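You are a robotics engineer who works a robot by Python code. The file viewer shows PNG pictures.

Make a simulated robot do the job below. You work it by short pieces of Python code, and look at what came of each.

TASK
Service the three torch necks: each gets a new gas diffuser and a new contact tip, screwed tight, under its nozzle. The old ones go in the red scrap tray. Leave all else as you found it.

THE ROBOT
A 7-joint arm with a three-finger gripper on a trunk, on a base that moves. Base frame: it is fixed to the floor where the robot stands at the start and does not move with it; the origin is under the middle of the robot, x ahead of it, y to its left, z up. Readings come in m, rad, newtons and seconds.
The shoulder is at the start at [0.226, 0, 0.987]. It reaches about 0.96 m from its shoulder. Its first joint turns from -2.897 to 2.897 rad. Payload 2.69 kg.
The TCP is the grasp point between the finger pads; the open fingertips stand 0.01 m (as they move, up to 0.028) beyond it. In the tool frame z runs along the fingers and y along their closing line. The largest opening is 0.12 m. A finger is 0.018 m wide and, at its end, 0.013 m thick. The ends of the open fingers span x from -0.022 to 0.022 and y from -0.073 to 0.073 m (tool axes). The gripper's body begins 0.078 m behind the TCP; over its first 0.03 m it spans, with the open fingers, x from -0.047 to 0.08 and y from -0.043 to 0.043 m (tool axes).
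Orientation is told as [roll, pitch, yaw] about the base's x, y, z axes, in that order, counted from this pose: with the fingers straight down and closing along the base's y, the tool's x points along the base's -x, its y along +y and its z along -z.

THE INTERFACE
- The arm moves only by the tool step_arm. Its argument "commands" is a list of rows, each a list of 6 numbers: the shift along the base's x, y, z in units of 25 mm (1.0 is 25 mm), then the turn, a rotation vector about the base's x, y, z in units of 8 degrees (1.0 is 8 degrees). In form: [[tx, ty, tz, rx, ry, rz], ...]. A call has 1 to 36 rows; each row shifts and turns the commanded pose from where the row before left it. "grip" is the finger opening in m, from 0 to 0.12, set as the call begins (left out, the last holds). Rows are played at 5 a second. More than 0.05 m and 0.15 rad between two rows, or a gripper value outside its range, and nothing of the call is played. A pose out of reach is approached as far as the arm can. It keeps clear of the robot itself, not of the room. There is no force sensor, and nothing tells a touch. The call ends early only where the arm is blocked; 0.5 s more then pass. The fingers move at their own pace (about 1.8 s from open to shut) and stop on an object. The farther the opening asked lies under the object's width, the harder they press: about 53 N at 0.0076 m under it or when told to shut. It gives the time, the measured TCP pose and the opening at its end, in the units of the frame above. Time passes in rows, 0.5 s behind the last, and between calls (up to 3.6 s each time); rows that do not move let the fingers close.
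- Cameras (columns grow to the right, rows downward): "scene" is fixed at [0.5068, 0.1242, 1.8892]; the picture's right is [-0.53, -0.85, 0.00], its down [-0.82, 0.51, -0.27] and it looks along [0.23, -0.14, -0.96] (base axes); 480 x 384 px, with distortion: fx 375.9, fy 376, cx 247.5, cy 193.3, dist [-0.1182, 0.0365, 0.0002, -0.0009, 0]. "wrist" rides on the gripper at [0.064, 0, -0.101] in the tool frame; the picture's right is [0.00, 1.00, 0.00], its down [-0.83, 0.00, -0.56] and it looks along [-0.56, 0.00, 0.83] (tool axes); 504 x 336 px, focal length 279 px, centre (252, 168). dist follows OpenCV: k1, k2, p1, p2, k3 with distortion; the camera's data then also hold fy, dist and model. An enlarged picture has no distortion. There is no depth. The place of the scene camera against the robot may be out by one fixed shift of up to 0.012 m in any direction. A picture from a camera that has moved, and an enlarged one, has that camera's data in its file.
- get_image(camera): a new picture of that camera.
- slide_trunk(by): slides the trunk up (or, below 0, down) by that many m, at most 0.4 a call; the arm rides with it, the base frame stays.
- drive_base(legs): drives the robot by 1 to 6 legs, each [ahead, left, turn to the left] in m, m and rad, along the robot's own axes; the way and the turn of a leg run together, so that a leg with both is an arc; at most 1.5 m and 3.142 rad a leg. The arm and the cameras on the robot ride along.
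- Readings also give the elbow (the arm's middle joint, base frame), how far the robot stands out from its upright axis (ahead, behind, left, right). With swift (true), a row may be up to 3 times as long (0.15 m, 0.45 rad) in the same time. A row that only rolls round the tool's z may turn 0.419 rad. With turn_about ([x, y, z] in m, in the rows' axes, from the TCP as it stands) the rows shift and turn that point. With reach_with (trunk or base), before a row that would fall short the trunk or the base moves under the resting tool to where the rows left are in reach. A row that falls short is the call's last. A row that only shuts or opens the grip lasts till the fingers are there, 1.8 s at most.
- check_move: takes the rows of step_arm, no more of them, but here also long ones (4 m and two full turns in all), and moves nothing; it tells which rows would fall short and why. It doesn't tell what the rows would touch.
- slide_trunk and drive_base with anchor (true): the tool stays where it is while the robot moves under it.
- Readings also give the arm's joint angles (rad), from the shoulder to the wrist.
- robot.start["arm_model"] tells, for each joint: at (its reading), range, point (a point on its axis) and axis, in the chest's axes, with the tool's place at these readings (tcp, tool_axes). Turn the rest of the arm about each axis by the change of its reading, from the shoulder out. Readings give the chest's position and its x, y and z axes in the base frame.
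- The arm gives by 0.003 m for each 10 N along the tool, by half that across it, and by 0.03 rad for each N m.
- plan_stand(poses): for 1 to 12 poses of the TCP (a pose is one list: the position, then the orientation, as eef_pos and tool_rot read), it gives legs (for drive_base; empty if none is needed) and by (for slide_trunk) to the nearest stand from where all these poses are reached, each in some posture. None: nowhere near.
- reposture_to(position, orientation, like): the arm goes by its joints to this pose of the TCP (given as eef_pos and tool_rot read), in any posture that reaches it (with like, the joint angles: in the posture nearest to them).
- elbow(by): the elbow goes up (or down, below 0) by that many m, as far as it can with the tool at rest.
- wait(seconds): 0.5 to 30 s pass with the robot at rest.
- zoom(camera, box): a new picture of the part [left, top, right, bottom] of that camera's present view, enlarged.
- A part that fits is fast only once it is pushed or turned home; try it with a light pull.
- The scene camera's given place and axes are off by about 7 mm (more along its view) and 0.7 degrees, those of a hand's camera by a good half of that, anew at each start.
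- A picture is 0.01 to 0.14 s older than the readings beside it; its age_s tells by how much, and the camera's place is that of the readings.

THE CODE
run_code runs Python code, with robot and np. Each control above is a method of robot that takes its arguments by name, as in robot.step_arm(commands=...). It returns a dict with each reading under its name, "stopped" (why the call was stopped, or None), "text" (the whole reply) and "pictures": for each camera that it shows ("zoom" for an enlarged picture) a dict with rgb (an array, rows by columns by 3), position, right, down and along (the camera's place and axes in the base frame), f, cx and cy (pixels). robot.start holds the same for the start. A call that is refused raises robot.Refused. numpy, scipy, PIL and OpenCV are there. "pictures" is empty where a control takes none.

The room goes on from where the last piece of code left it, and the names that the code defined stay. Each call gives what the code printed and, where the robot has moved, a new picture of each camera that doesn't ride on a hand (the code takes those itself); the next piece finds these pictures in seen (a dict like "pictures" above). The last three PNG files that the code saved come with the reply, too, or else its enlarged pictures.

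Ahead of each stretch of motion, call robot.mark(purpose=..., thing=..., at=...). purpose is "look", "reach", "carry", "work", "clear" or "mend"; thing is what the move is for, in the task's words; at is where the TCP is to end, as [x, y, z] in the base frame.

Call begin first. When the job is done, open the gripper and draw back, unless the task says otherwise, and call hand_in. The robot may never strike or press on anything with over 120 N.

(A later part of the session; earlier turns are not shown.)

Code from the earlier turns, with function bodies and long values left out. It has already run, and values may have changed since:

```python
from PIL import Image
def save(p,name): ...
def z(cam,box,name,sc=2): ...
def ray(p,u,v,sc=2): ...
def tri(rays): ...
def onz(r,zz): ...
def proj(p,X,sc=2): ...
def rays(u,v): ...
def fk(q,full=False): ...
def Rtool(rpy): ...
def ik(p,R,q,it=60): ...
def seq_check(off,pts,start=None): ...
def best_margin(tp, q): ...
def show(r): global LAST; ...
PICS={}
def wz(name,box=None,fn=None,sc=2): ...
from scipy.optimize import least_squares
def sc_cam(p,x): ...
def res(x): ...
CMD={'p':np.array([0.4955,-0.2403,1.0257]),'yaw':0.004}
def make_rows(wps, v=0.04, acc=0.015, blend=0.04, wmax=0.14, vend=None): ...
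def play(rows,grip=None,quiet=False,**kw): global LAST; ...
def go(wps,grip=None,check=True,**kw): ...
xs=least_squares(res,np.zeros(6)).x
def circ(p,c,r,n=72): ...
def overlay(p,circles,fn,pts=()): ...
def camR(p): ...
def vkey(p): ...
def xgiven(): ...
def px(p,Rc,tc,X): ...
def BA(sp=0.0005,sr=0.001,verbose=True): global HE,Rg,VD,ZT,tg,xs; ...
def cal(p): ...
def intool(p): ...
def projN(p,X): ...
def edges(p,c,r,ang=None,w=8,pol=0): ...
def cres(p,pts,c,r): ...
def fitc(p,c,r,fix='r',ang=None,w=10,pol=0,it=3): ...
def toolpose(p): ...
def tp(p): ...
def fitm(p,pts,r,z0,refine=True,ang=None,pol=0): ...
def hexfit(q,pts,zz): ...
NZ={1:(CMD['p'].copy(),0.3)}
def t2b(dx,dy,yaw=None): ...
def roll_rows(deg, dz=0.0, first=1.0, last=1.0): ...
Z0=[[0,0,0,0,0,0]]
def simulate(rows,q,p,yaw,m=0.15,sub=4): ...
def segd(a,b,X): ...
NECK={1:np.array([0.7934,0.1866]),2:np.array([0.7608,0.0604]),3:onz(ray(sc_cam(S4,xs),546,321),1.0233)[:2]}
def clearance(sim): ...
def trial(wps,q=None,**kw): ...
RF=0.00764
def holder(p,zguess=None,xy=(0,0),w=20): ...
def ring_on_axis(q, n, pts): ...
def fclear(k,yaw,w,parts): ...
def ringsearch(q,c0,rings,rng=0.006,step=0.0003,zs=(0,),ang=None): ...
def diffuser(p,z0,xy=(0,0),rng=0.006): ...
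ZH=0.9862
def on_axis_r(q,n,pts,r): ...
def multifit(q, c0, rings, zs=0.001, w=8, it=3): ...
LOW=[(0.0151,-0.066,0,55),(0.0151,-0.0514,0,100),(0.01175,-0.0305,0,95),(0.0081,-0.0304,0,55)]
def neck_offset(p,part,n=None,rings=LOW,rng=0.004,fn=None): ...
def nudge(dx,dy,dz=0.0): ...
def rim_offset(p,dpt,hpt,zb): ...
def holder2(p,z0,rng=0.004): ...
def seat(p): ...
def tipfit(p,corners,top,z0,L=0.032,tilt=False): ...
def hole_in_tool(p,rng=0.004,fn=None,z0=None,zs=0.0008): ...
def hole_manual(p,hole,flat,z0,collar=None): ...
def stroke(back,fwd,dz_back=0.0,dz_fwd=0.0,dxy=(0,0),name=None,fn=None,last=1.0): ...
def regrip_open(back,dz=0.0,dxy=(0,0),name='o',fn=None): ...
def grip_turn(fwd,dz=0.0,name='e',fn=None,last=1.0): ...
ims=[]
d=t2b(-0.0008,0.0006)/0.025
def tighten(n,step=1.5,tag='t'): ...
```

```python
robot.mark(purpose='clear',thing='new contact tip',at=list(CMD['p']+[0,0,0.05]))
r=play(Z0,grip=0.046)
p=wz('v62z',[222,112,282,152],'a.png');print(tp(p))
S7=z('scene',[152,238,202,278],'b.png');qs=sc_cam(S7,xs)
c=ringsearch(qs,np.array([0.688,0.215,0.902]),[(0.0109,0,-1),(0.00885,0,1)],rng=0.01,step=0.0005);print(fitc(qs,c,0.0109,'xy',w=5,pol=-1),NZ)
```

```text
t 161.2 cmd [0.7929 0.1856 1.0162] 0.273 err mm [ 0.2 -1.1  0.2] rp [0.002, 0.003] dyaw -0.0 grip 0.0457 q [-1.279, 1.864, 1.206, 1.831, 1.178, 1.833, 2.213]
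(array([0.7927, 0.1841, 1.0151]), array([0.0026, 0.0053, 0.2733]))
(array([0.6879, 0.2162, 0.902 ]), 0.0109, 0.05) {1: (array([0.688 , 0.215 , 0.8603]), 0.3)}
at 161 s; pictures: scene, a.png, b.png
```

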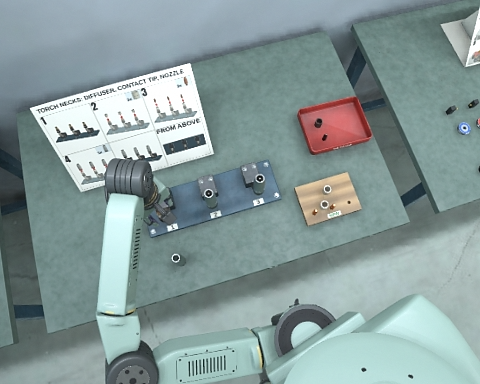

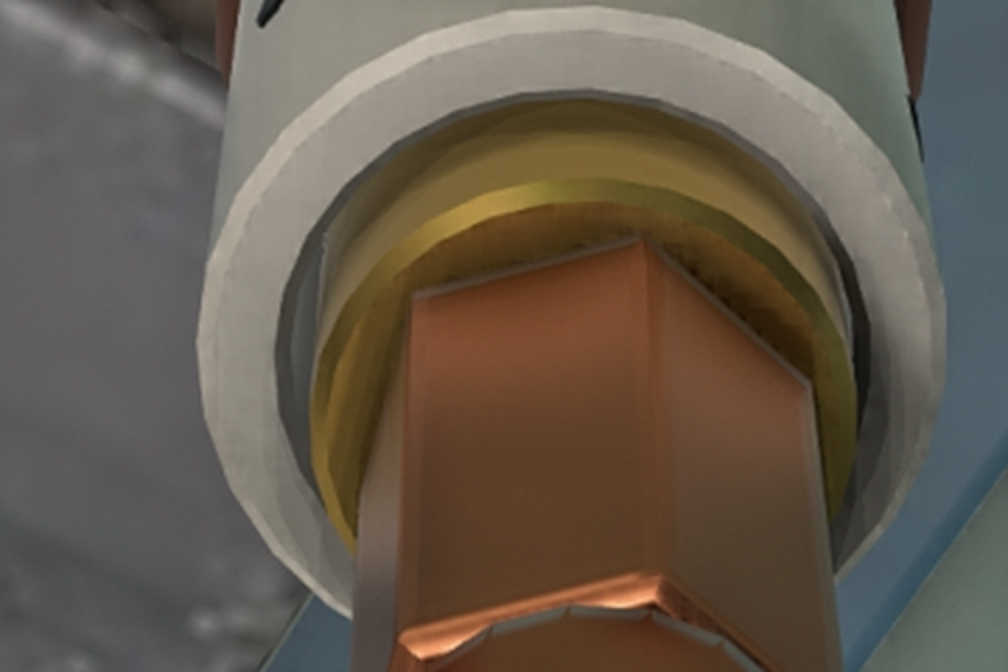

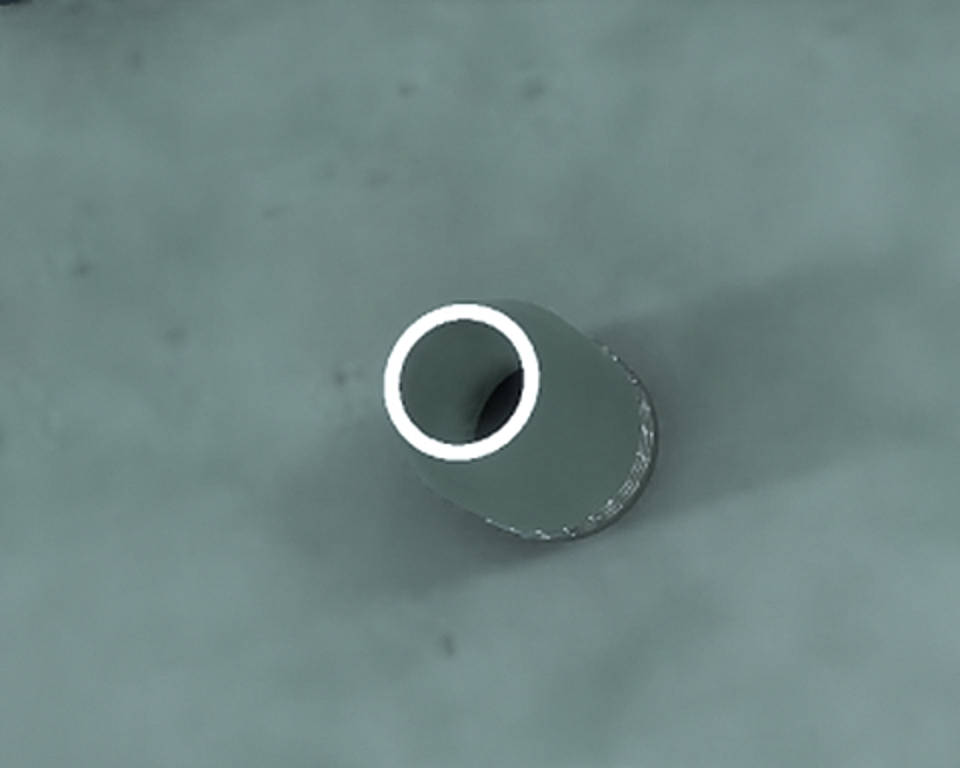

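```python
print('hex after',hexfit(cal(PICS['v62z']),[(412,293),(643,238),(810,380)],0.9862))
c=CMD['p']
robot.mark(purpose='reach',thing='nozzle of torch neck 1',at=[0.6875,0.2155,0.862])
wps=[[c[0],c[1],1.068,0.28],[0.6875,0.2155,1.068,0.3],[0.6875,0.2155,0.94,0.3]]
r=go(wps,blend=[0.016,0.05],vend=0.008)
p=wz('v63n',[192,80,312,160],'a.png');print(tp(p))
def nozzle(p,z0,rng=0.006):
    qt=intool(p);c=ringsearch(qt,np.array([0,0,z0]),[(0.0109,0,0),(0.00885,0,1)],rng=rng,step=0.0003)
    return multifit(qt,c,[(0.0109,0,0,None),(0.00885,0,1,None)],zs=0.002,w=8)
x,e=nozzle(p,toolpose(p)[0][2]-0.902);print(x,e)
```

```text
hex after (array([0.7934, 0.1863]), np.float64(0.006867916301626757), np.float64(0.03784255850740159), np.float64(0.0155))
t 163.5 cmd [0.6875 0.2155 0.94  ] 0.3 err mm [ 0.1  2.  -0.4] rp [-0.004, 0.001] dyaw -0.002 grip 0.0457 q [-1.628, 1.758, 1.234, 2.213, 1.213, 1.717, 2.203]
(array([0.687 , 0.2162, 0.9412]), array([-0.0031,  0.0027,  0.2996]))
[-0.0004 -0.0021  0.0401] 0.03
at 163 s; pictures: scene, a.png
```

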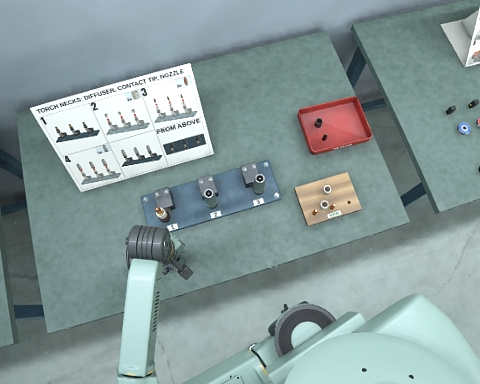

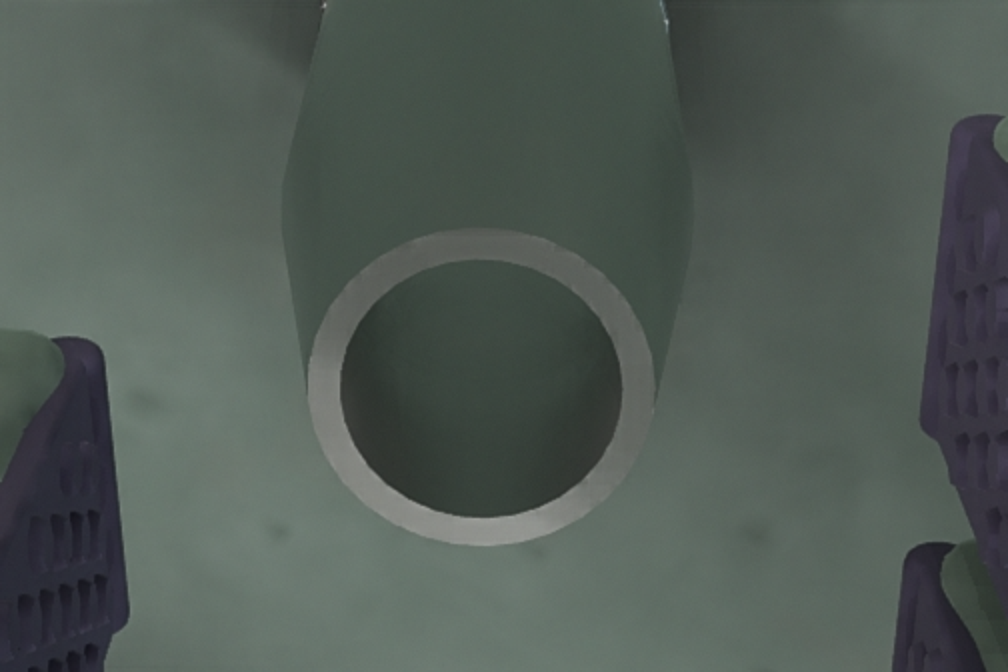

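```python
xy=CMD['p'][:2]+t2b(x[0]+0.0003,(x[1]-0.0004)*0.8)
r=go([[xy[0],xy[1],0.92,0.3],[xy[0],xy[1],0.862,0.3]],v=0.025,acc=0.008,vend=0.004)
p=wz('v64n',[192,200,312,280]);print(tp(p))
x,e=nozzle(p,toolpose(p)[0][2]-0.902,rng=0.004);print(x,e)
d=t2b(x[0]+0.0005,x[1]-0.0004)/0.025*0.8
r=play([[d[0],d[1],0,0,0,0]]+Z0*2,grip=0.02)
p=wz('v65n',[192,200,312,280],'a.png');print(tp(p))
x,e=nozzle(p,toolpose(p)[0][2]-0.902,rng=0.003);print(x,e)
wz('v65b',[202,75,312,148],'b.png')
```

```text
t 165.0 cmd [0.6881 0.2136 0.862 ] 0.3 err mm [-0.4  0.3 -0.1] rp [-0.004, 0.001] dyaw -0.002 grip 0.0457 q [-1.63, 1.665, 1.414, 2.288, 1.393, 1.623, 2.176]
(array([0.6869, 0.2137, 0.8612]), array([-0.0027,  0.002 ,  0.2986]))
[-0.001   0.0015 -0.0398] 0.02
t 166.6 cmd [0.6883 0.2146 0.862 ] 0.3 err mm [-2.2  1.3  0.3] rp [-0.004, 0.001] dyaw -0.001 grip 0.0287 q [-1.632, 1.665, 1.414, 2.286, 1.393, 1.625, 2.18]
(array([0.6869, 0.2159, 0.8618]), array([-0.0001,  0.0012,  0.3016]))
[-0.0008  0.0004 -0.0396] 0.019
at 167 s; pictures: scene, a.png, b.png
```

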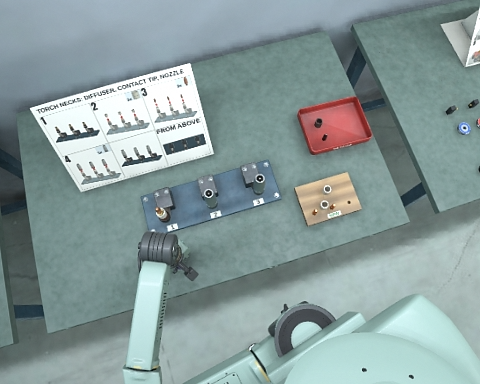

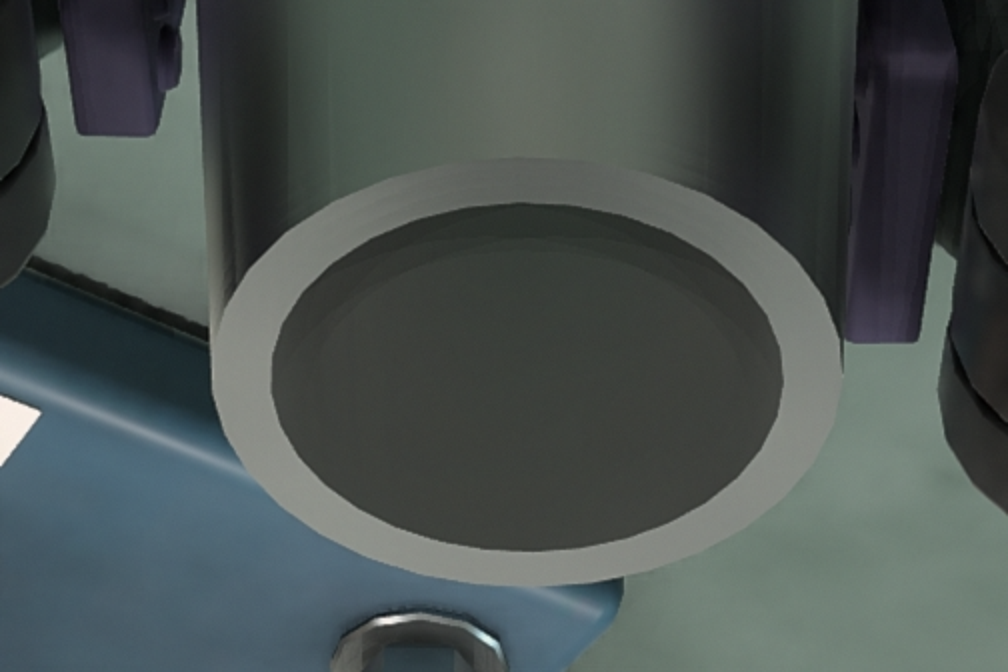

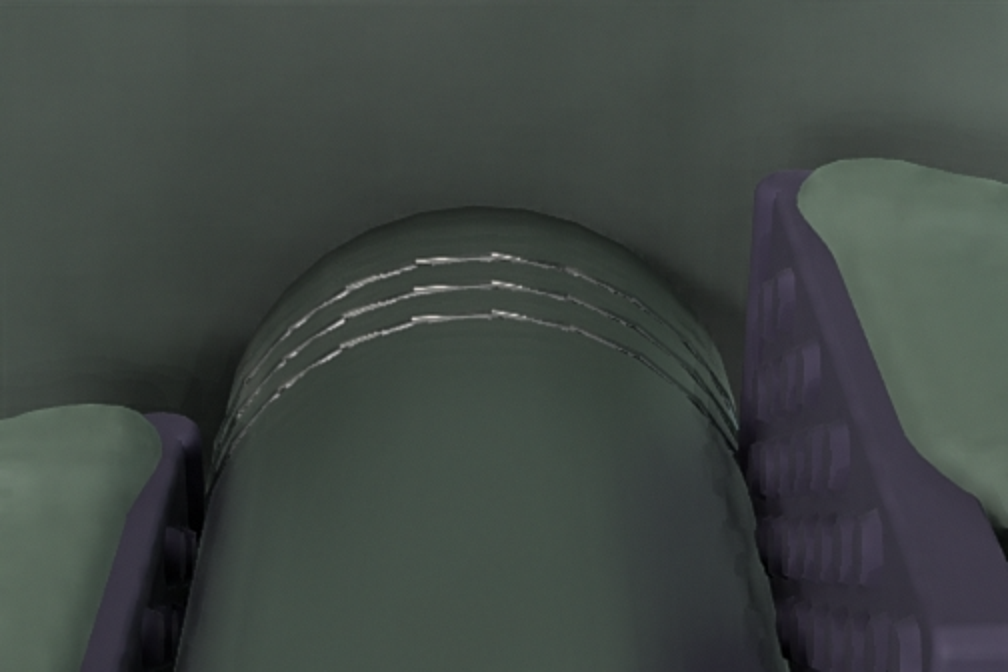

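```python
c=CMD['p'];NOZ=[-0.0008,0.0004,0.0444]
robot.mark(purpose='carry',thing='nozzle of torch neck 1',at=[0.7925,0.1855,1.07])
wps=[[c[0],c[1],1.082,0.3],[0.7925,0.1855,1.082,0.3],[0.7925,0.1855,1.069,0.3]]
r=go(wps,blend=[0.045,0.012],vend=0.004)
p=wz('v66n',[207,45,297,105],'b.png');print(tp(p))
LOW2=[(0.0151,-0.066,0,55),(0.0151,-0.0514,0,100),(0.0114,-0.0302,0,50),(0.0088,-0.004,1,70)]
print(neck_offset(p,NOZ,rings=LOW2,fn='a.png'))
```

```text
t 169.3 cmd [0.7925 0.1855 1.069 ] 0.3 err mm [-0.2 -1.7  1.2] rp [-0.004, 0.001] dyaw -0.001 grip 0.0287 q [-1.274, 1.969, 1.166, 1.73, 1.089, 1.871, 2.232]
(array([0.7938, 0.1834, 1.0695]), array([-0.003 ,  0.0039,  0.2987]))
(array([ 0.0002,  0.0018, -0.0436]), 0.082)
at 169 s; pictures: scene, b.png, a.png
```

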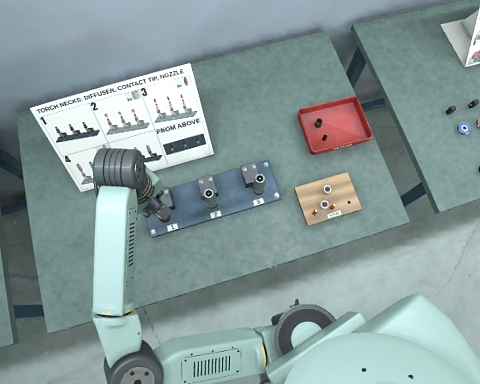

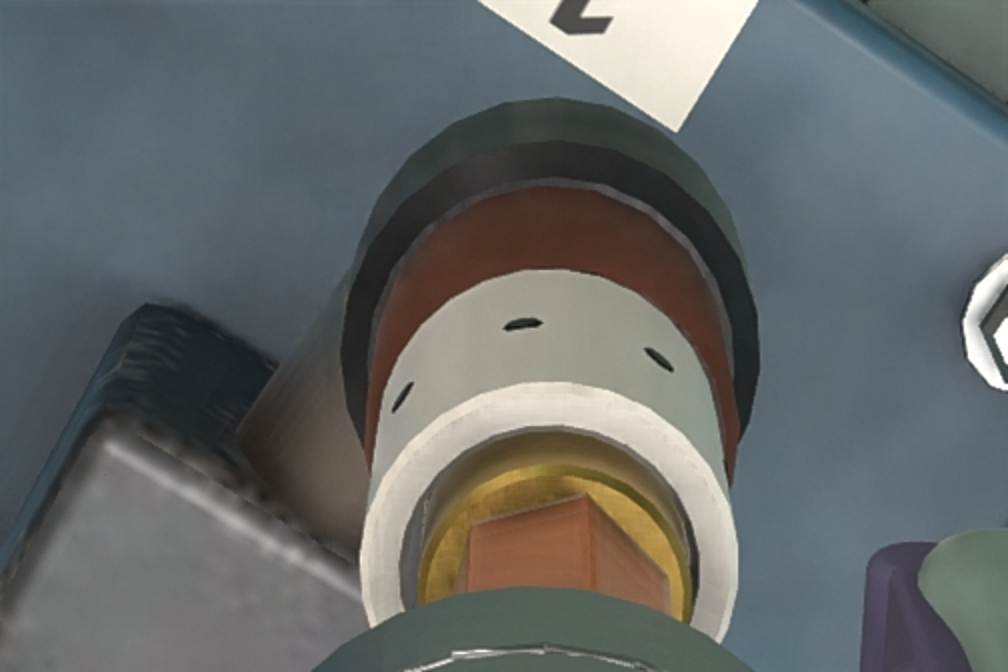

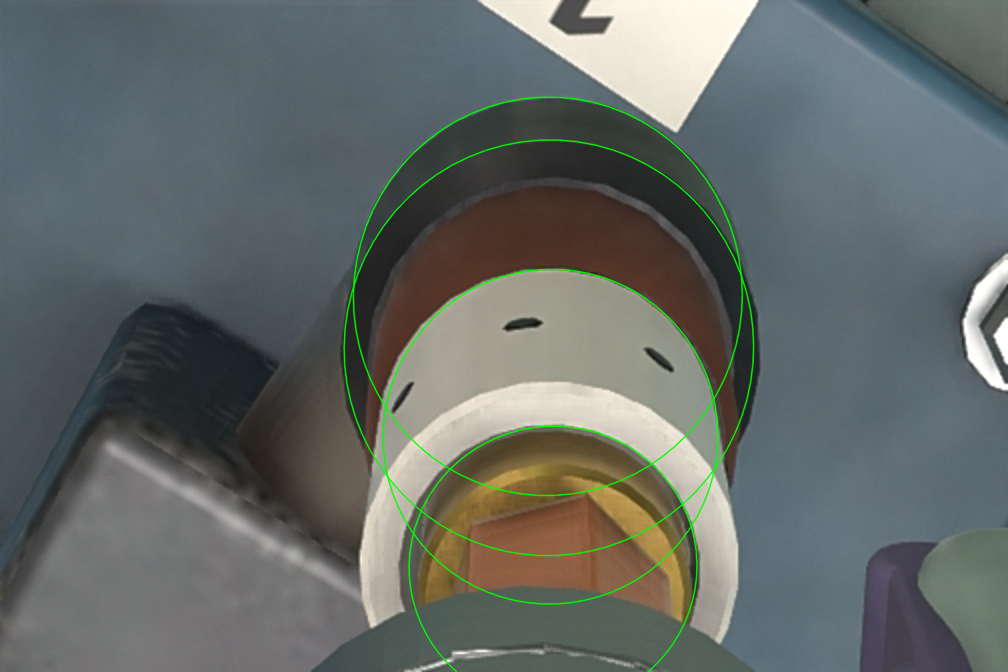

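```python
def fit_xy(q,c0,rings,w=6,it=3):
    c=np.array(c0,float);a0=np.degrees(np.arctan2(*(q['position'][:2]-c[:2])[::-1]));H,Wd=q['rgb'].shape[:2]
    for k in range(it):
        E=[edges(q,c+[0,0,dz],r,None if ha is None else a0+np.arange(-ha,ha+1,4),w if k==0 else 4,pol) for r,dz,pol,ha in rings]
        E=[e[(e[:,0]>6)&(e[:,0]<2*Wd-6)&(e[:,1]>6)&(e[:,1]<2*H-6)] for e in E]
        f=lambda x:np.concatenate([cres(q,e,np.r_[x,c[2]+dz],r) for e,(r,dz,_,_) in zip(E,rings)])*1e4
        s=least_squares(f,c[:2],loss='cauchy',x_scale=1e-3);c=np.r_[s.x,c[2]]
    return c,round(float(np.median(np.abs(s.fun)))/10,3)
def neck_offset(p,part,rings=LOW,rng=0.004,fn=None,zt=None):
    q=cal(p);t,R=toolpose(p);X=t+R@np.array(part)
    if zt is None: zt=(p['eef_pos'][2]+t[2])/2
    c0=np.r_[X[:2],ZH-(zt-t[2])]
    a0=np.degrees(np.arctan2(*(q['position'][:2]-c0[:2])[::-1]))
    c=ringsearch(q,c0,[(r,dz,pol) for r,dz,pol,_ in rings],rng=rng,step=0.0002,ang=a0+np.arange(-48,49,4))
    c,e=fit_xy(q,c,rings)
    if fn:overlay(q,[(c+[0,0,dz],r) for r,dz,_,_ in rings],fn)
    return c-X,e
off,e=neck_offset(PICS['v66n'],NOZ,rings=LOW2,fn='a.png');print(off,e)
```

```text
[-0.0007  0.0016 -0.0393] 0.071
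at 169 s; pictures: a.png
```

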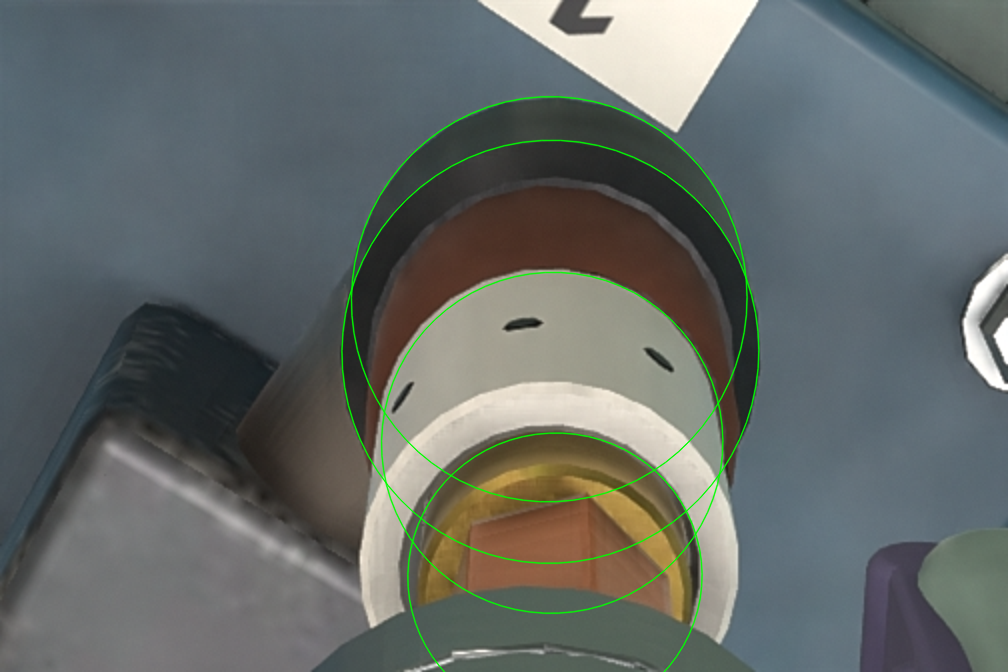

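```python
c=CMD['p']+[-0.0006,0.0014,0]
robot.mark(purpose='carry',thing='nozzle of torch neck 1',at=[c[0],c[1],1.03])
r=go([[c[0],c[1],1.055,0.3],[c[0],c[1],1.0295,0.3]],v=0.014,acc=0.006,vend=0.003)
p=wz('v67n',[207,58,297,118]);print(tp(p))
LOW3=LOW2[:3]
off,e=neck_offset(p,NOZ,rings=LOW3,fn='a.png');print(off,e)
```

```text
t 170.6 cmd [0.7919 0.1869 1.0295] 0.3 err mm [1.3 0.6 1.3] rp [-0.004, 0.001] dyaw -0.002 grip 0.0287 q [-1.295, 1.911, 1.208, 1.806, 1.138, 1.819, 2.215]
(array([0.7931, 0.1876, 1.0324]), array([-0.004 ,  0.0015,  0.2995]))
[ 0.0009 -0.0011 -0.001 ] 0.089
at 171 s; pictures: scene, a.png
```

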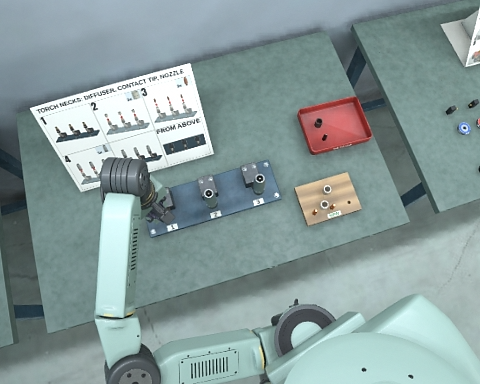

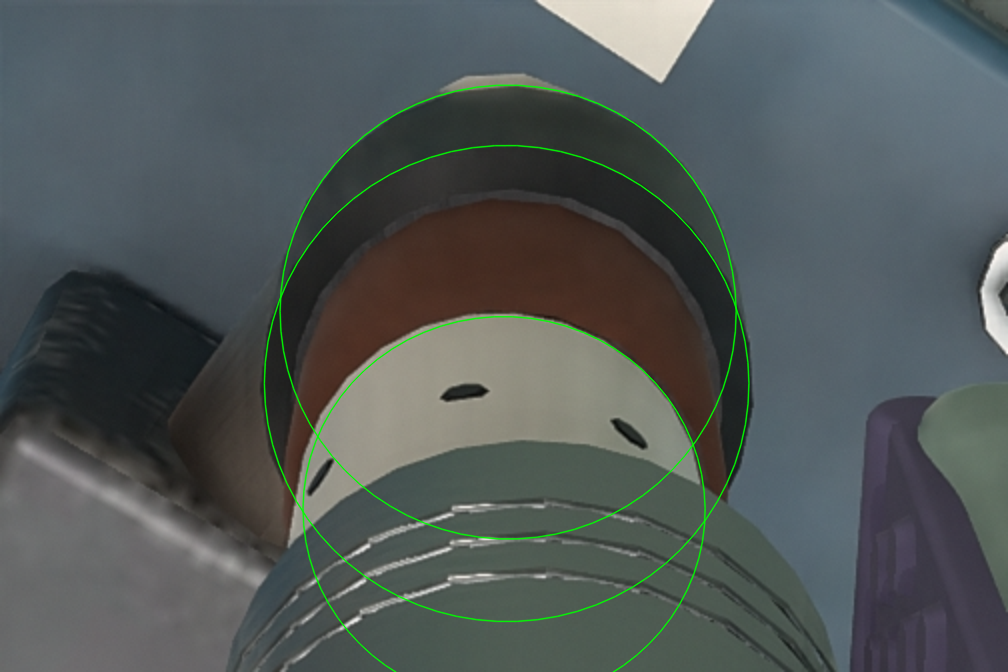

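```python
robot.mark(purpose='work',thing='nozzle of torch neck 1',at=[0.7926,0.186,0.98])
r=play([[0.016,-0.022,-0.05,0,0,0],[0.008,-0.012,-0.08,0,0,0],[0,0,-0.16,0,0,0],[0,0,-0.25,0,0,0],[0,0,-0.25,0,0,0],[0,0,-0.17,0,0,0],[0,0,-0.08,0,0,0]])
p=wz('v68n',[207,64,297,124]);print(tp(p))
off,e=neck_offset(p,NOZ,rings=LOW2[:2],fn='a.png');print(off,e)
```

```text
t 172.3 cmd [0.7925 0.1861 1.0035] 0.3 err mm [ 0.1 -1.7  0.1] rp [-0.004, 0.001] dyaw -0.001 grip 0.0287 q [-1.304, 1.888, 1.253, 1.852, 1.166, 1.77, 2.204]
(array([0.7942, 0.1871, 1.0037]), array([-0.0024,  0.0018,  0.2993]))
[0.0003 0.0004 0.027 ] 0.056
at 172 s; pictures: scene, a.png
```

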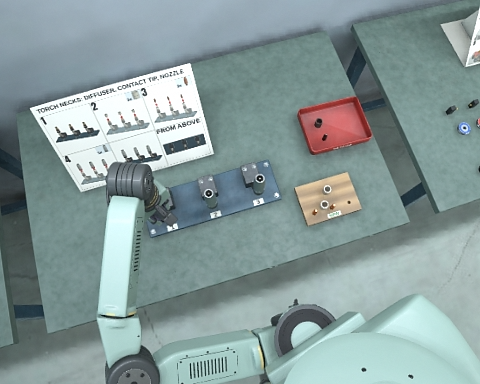

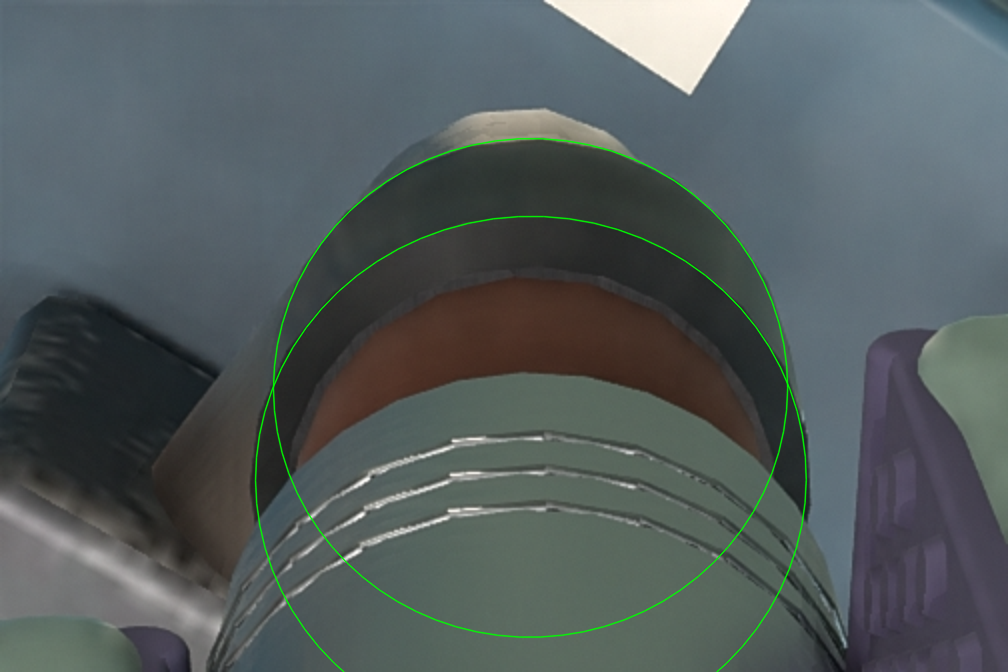

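```python
r=play([[0.008,0.012,-0.12,0,0,0],[0,0,-0.16,0,0,0],[0,0,-0.16,0,0,0]])
p=wz('v69n',[207,70,297,130],'a.png');print(tp(p))
err=(r['eef_pos'][2]+tp(p)[0][2])/2-CMD['p'][2];print(err)
if err<0.0055:
    r=play([[0,0,-0.2,0,0,0],[0,0,-0.2,0,0,0],[0,0,-0.14,0,0,0],[0,0,-0.08,0,0,0]])
    p=wz('v70n',[207,70,297,130],'b.png');print(tp(p))
    p=wz('v70t',[192,200,312,280],'c.png');print(nozzle(p,-0.0396,rng=0.002))
```

```text
t 173.4 cmd [0.7927 0.1864 0.9925] 0.3 err mm [-0.1 -0.3  2.2] rp [-0.002, 0.007] dyaw -0.001 grip 0.0287 q [-1.304, 1.876, 1.267, 1.862, 1.178, 1.761, 2.203]
(array([0.7921, 0.1851, 0.9937]), array([-0.0042,  0.0075,  0.2999]))
0.0017027481316064241
t 174.3 cmd [0.7927 0.1864 0.977 ] 0.3 err mm [-0.5 -0.1  6.5] rp [0.0, -0.004] dyaw 0.0 grip 0.0287 q [-1.309, 1.862, 1.279, 1.887, 1.201, 1.742, 2.192]
(array([0.7923, 0.185 , 0.9837]), array([-0.0007, -0.0043,  0.2997]))
(array([-0.0014,  0.0005, -0.0394]), 0.02)
at 174 s; pictures: scene, a.png, b.png, c.png
```

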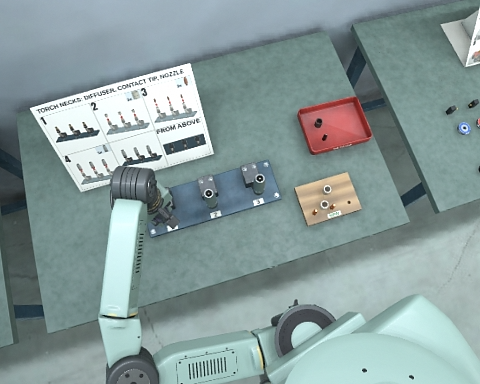

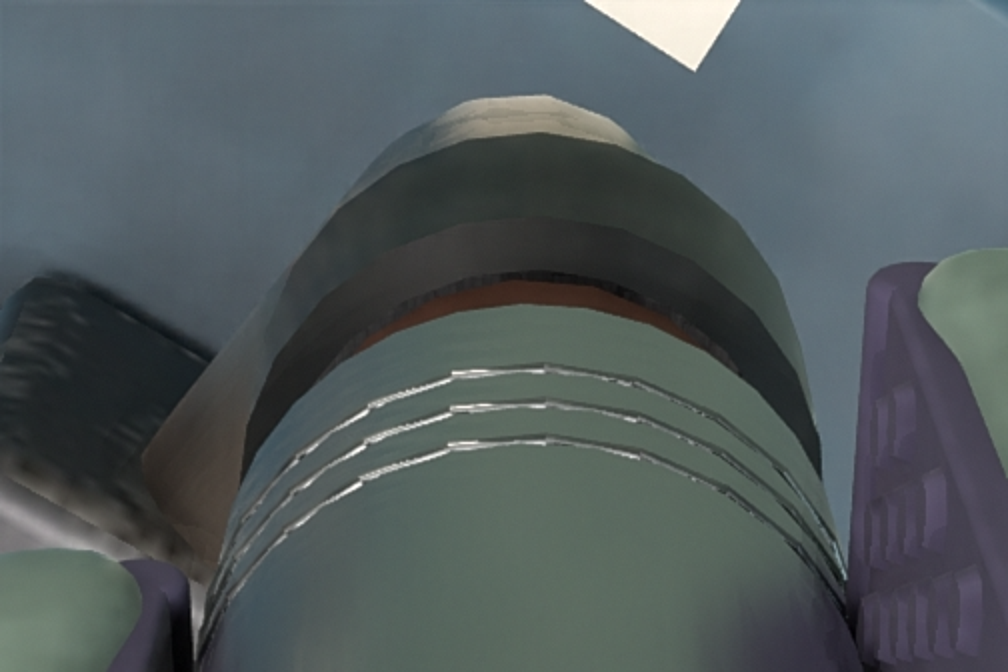

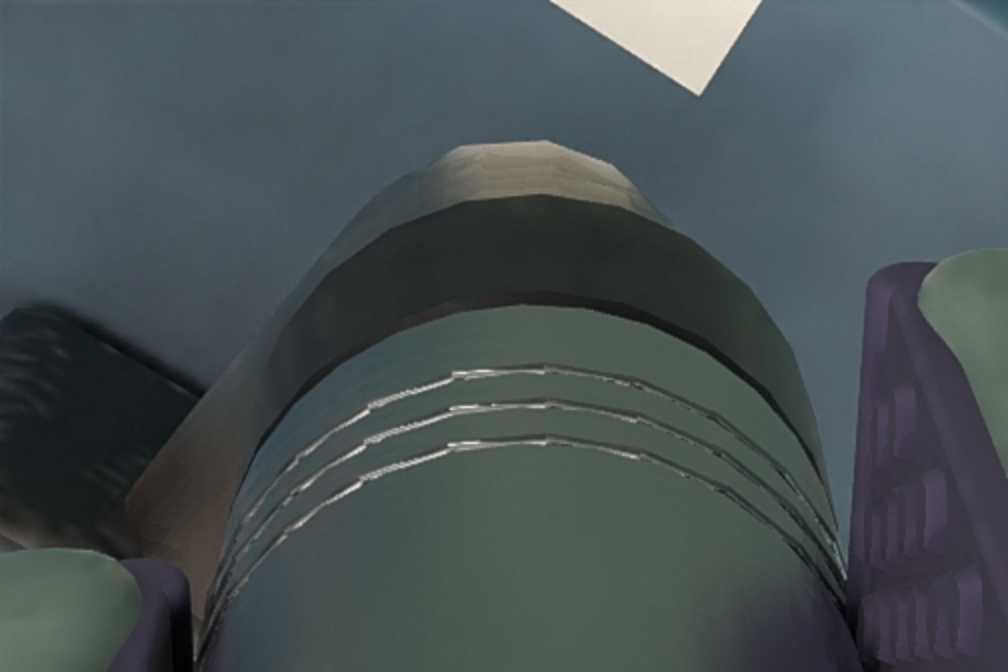

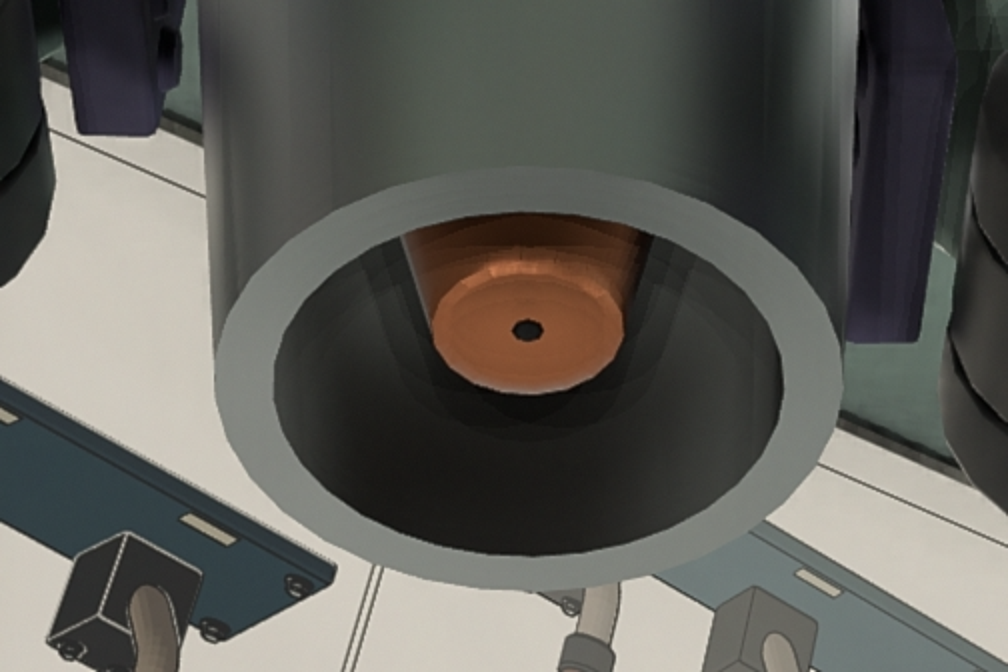

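```python
r=play([[0,0,0.18,0,0,0],[0,0,0.14,0,0,0],[0,0,0,0,0,0]])
p=wz('v71n',[207,70,297,130],'a.png');print(tp(p))
```

```text
t 175.0 cmd [0.7927 0.1864 0.985 ] 0.3 err mm [-0.3 -0.1 -1.4] rp [0.0, 0.001] dyaw 0.001 grip 0.0287 q [-1.307, 1.864, 1.278, 1.885, 1.196, 1.745, 2.192]
(array([0.7922, 0.1845, 0.9836]), array([0.0001, 0.0024, 0.3002]))
at 175 s; pictures: scene, a.png
```

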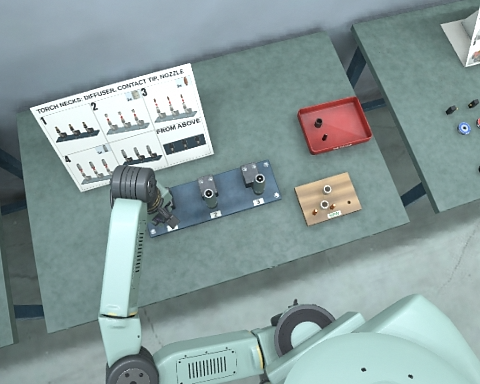

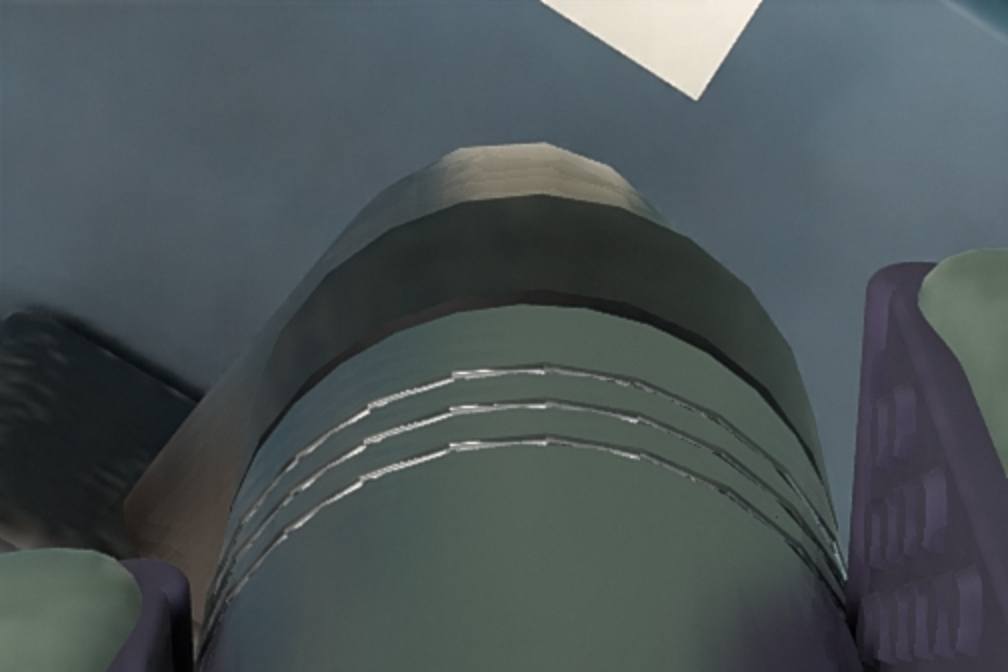

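```python
robot.mark(purpose='clear',thing='nozzle of torch neck 1',at=[0.7927,0.1864,1.07])
r=play([[0,0,-0.04,0,0,0],[0,0,0,0,0,0]],grip=0.048,quiet=True)
n=NECK[2];c=CMD['p']
robot.mark(purpose='reach',thing='nozzle of torch neck 2',at=[n[0],n[1],1.06])
wps=[[c[0],c[1],1.078,0.3],[n[0],n[1],1.078,-0.245],[n[0],n[1],1.06,-0.245]]
trial(wps,blend=[0.02,0.018])
r=go(wps,blend=[0.02,0.018],vend=0.005)
p=wz('v72n',[192,85,312,165],'a.png');print(tp(p))
x,e=nozzle(p,toolpose(p)[0][2]-1.023);print(x,e)
```

```text
9 [-1.11  1.98  1.11  1.92  1.01  1.82  2.41] elbow [0.543 0.328 1.188] clear (np.float64(0.206), 1, 4, array([0.793, 0.186, 0.997]))
t 177.8 cmd [0.7608 0.0604 1.06  ] -0.245 err mm [-0.9  0.7  0.7] rp [0.004, 0.003] dyaw 0.002 grip 0.0473 q [-1.103, 1.963, 1.098, 1.918, 1.025, 1.843, 2.402]
(array([0.7606, 0.0614, 1.06  ]), array([ 0.0056,  0.0041, -0.243 ]))
[-0.0006 -0.0014  0.0377] 0.0
at 178 s; pictures: scene, a.png
```

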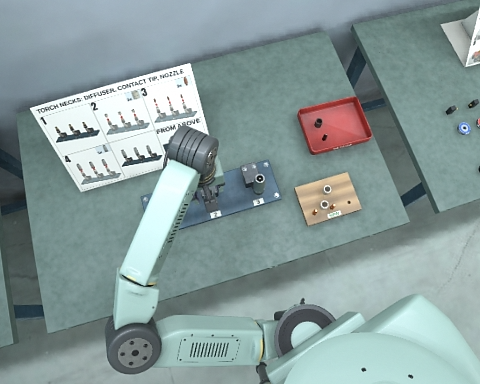

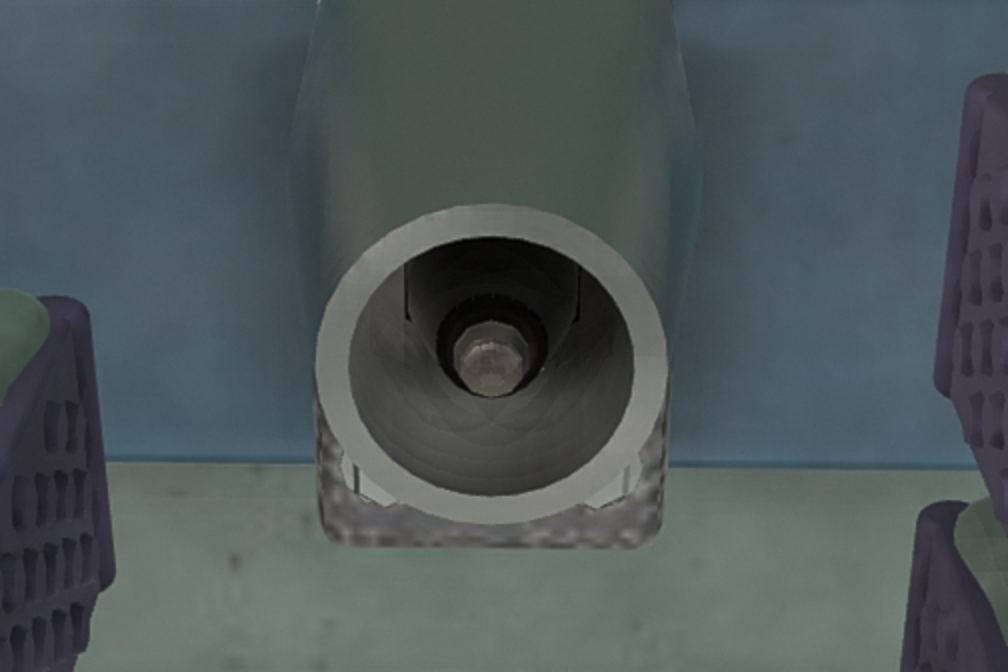

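```python
def take_nozzle(k,x,ztop,zc,tag):
    yw=CMD['yaw'];xy=CMD['p'][:2]+t2b((x[0]+0.0007)*0.7,(x[1]-0.0004)*0.6)
    robot.mark(purpose='reach',thing='nozzle of torch neck %d'%k,at=[xy[0],xy[1],zc])
    r=go([[xy[0],xy[1],CMD['p'][2]-0.02,yw],[xy[0],xy[1],zc,yw]],v=0.025,acc=0.008,vend=0.004)
    p=wz(tag+'a',[192,200,312,280]);x,e=nozzle(p,toolpose(p)[0][2]-ztop,rng=0.004);print(' open',x,e)
    if e>0.08 or np.hypot(*x[:2])>0.004:return None
    d=t2b(x[0]+0.0007,x[1]-0.0004)/0.025*0.8
    r=play([[d[0],d[1],0,0,0,0]]+Z0*2,grip=0.02)
    p=wz(tag+'b',[192,200,312,280]);x,e=nozzle(p,toolpose(p)[0][2]-ztop,rng=0.003);print(' held',x,e,tp(p))
    return x
x=take_nozzle(2,x,1.023,0.984,'v73')
if x is not None:
    c=CMD['p'];robot.mark(purpose='work',thing='nozzle of torch neck 2',at=[c[0],c[1],1.078])
    r=play([[0,0,0.1,0,0,0],[0,0,0.2,0,0,0],[0,0,0.3,0,0,0],[0,0,0.5,0,0,0],[0,0,0.8,0,0,0],[0,0,0.9,0,0,0],[0,0,0.65,0,0,0],[0,0,0.35,0,0,0]])
    p=wz('v74t',[192,200,312,280]);print(nozzle(p,x[2],rng=0.003))
    p=wz('v74n',[207,45,297,105],'a.png');print(tp(p))
```

```text
t 179.3 cmd [0.7604 0.0594 0.984 ] -0.245 err mm [0.3 0.  0.6] rp [0.004, 0.003] dyaw 0.002 grip 0.0473 q [-1.115, 1.862, 1.21, 2.056, 1.141, 1.742, 2.356]
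 open [-0.0001  0.0013 -0.0394] 0.019
t 180.9 cmd [0.7601 0.0602 0.984 ] -0.245 err mm [-0.8 -1.4  0.2] rp [0.002, 0.003] dyaw 0.0 grip 0.0288 q [-1.117, 1.861, 1.208, 2.058, 1.14, 1.742, 2.36]
 held [-0.0005  0.0009 -0.0392] 0.021 (array([0.7602, 0.0602, 0.984 ]), array([ 0.0043,  0.0018, -0.2428]))
t 183.0 cmd [0.7601 0.0602 1.079 ] -0.245 err mm [ 1.4 -0.8  1.1] rp [0.004, 0.005] dyaw 0.002 grip 0.0288 q [-1.089, 1.99, 1.075, 1.873, 1.0, 1.874, 2.409]
(array([-0.0005,  0.0009, -0.0393]), 0.022)
(array([0.7626, 0.0594, 1.0808]), array([ 0.0032,  0.0013, -0.2424]))
at 183 s; pictures: scene, a.png
```

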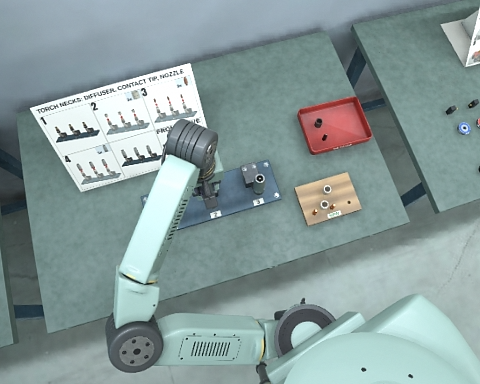

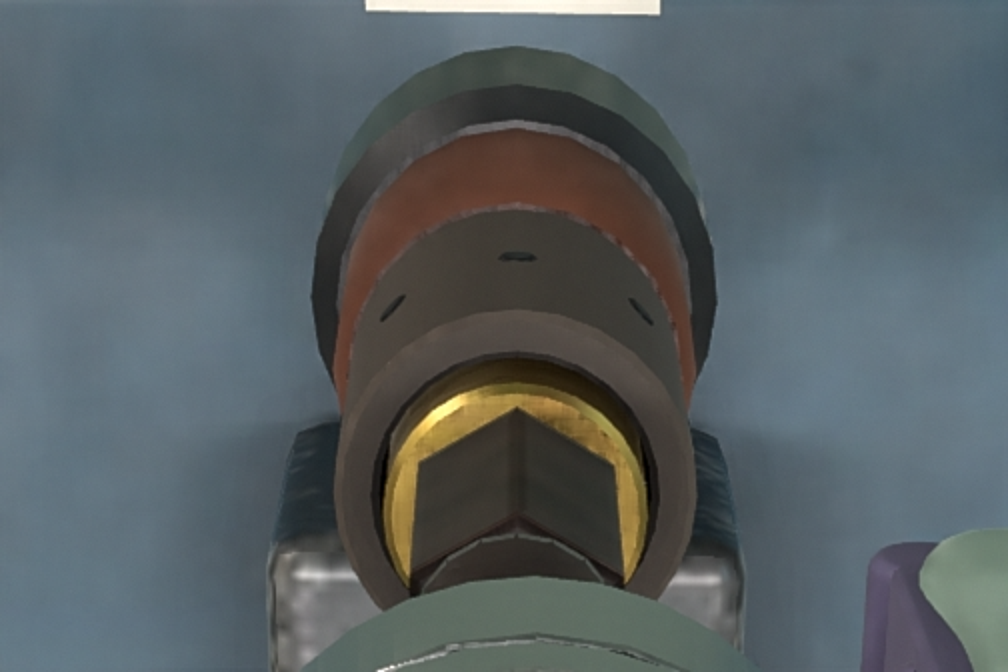

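```python
def park_nozzle(k,spot):
    yw=CMD['yaw']
    robot.mark(purpose='carry',thing='nozzle of torch neck %d'%k,at=[spot[0],spot[1],0.861])
    wps=[[spot[0],spot[1],CMD['p'][2],yw],[spot[0],spot[1],0.861,yw]]
    trial(wps,blend=0.05)
    r=go(wps,blend=0.05,acc=0.012,vend=0.002)
    p=wz('park%d'%k,[192,200,312,280]);print(tp(p))
    return r
SP2=NECK[2]+0.11*np.array([-0.968,0.25])
r=park_nozzle(2,SP2)
wz('v75',None,'a.png')
```

```text
10 [-1.4   1.7   1.37  2.51  1.34  1.58  2.27] elbow [0.465 0.396 1.083] clear (np.float64(0.132), 2, 4, array([0.654, 0.088, 0.861]))
t 185.6 cmd [0.6543 0.0879 0.861 ] -0.245 err mm [-1.1 -0.5  0.7] rp [0.004, 0.003] dyaw 0.002 grip 0.0288 q [-1.405, 1.74, 1.377, 2.505, 1.314, 1.553, 2.274]
(array([0.6542, 0.0872, 0.8626]), array([ 0.004 ,  0.0045, -0.2418]))
at 186 s; pictures: scene, a.png
```

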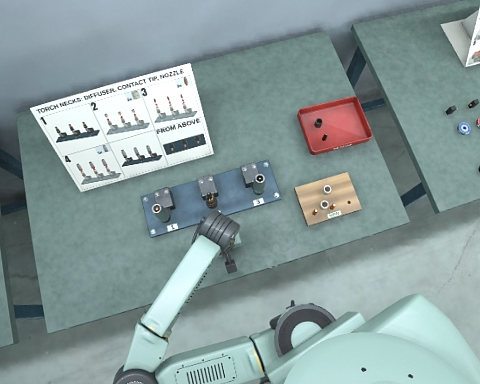

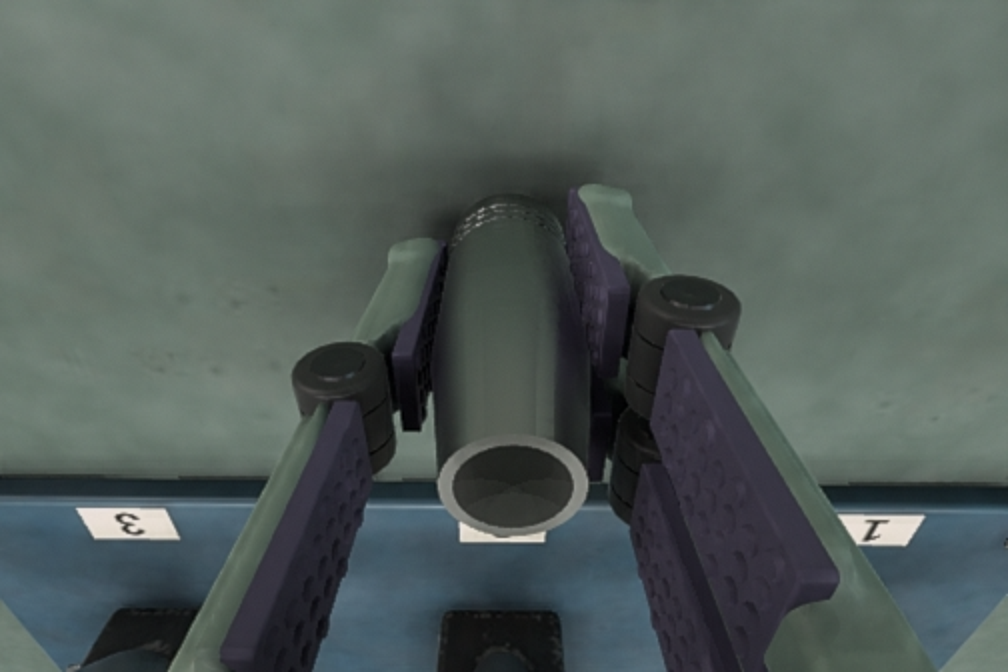

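```python
def leave_nozzle_to_tip(k,yaw,tag):
    c=CMD['p'].copy();yw=CMD['yaw'];n=NECK[k]
    robot.mark(purpose='clear',thing='nozzle of torch neck %d'%k,at=[c[0],c[1],0.96])
    r=play(Z0,grip=0.046)
    p=wz(tag+'t',[192,200,312,280]);x,e=nozzle(p,-0.040,rng=0.004);print(' standing',x,e)
    if e>0.08:return None
    NZ[k]=(c,yw)
    robot.mark(purpose='reach',thing='old contact tip of torch neck %d'%k,at=[n[0],n[1],1.052])
    wps=[[c[0],c[1],0.96,yw],[c[0]+0.012,c[1]-0.003,1.073,(yw+yaw)/2],[n[0],n[1]-0.001,1.07,yaw],[n[0],n[1]-0.001,1.052,yaw]]
    r=go(wps,blend=[0.02,0.05,0.015],vend=0.005)
    p=wz(tag+'n',[207,65,297,125]);print(tp(p))
    return p
p=leave_nozzle_to_tip(2,-0.245,'v76')
OLD=[(0.0151,-0.066,0,55),(0.0151,-0.0514,0,100),(0.0114,-0.0302,0,50),(RF,0,0,60)]
if p is not None: print(neck_offset(p,[-0.0005,0.0004,0.0295],rings=OLD,fn='a.png'))
```

```text
t 186.3 cmd [0.6543 0.0879 0.861 ] -0.245 err mm [-1.1 -0.5  0.7] rp [0.004, 0.003] dyaw 0.002 grip 0.0455 q [-1.405, 1.74, 1.377, 2.505, 1.316, 1.553, 2.274]
 standing [-0.0005  0.0008 -0.0389] 0.019
t 189.0 cmd [0.7608 0.0594 1.052 ] -0.245 err mm [ 1.2 -0.2  1.4] rp [0.0, 0.002] dyaw 0.003 grip 0.0455 q [-1.129, 2.004, 1.138, 1.932, 1.0, 1.782, 2.428]
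(array([0.7609, 0.0592, 1.0535]), array([-0.0021,  0.0024, -0.2407]))
(array([-0.0009, -0.0002, -0.0378]), 0.132)
at 189 s; pictures: scene, a.png
```

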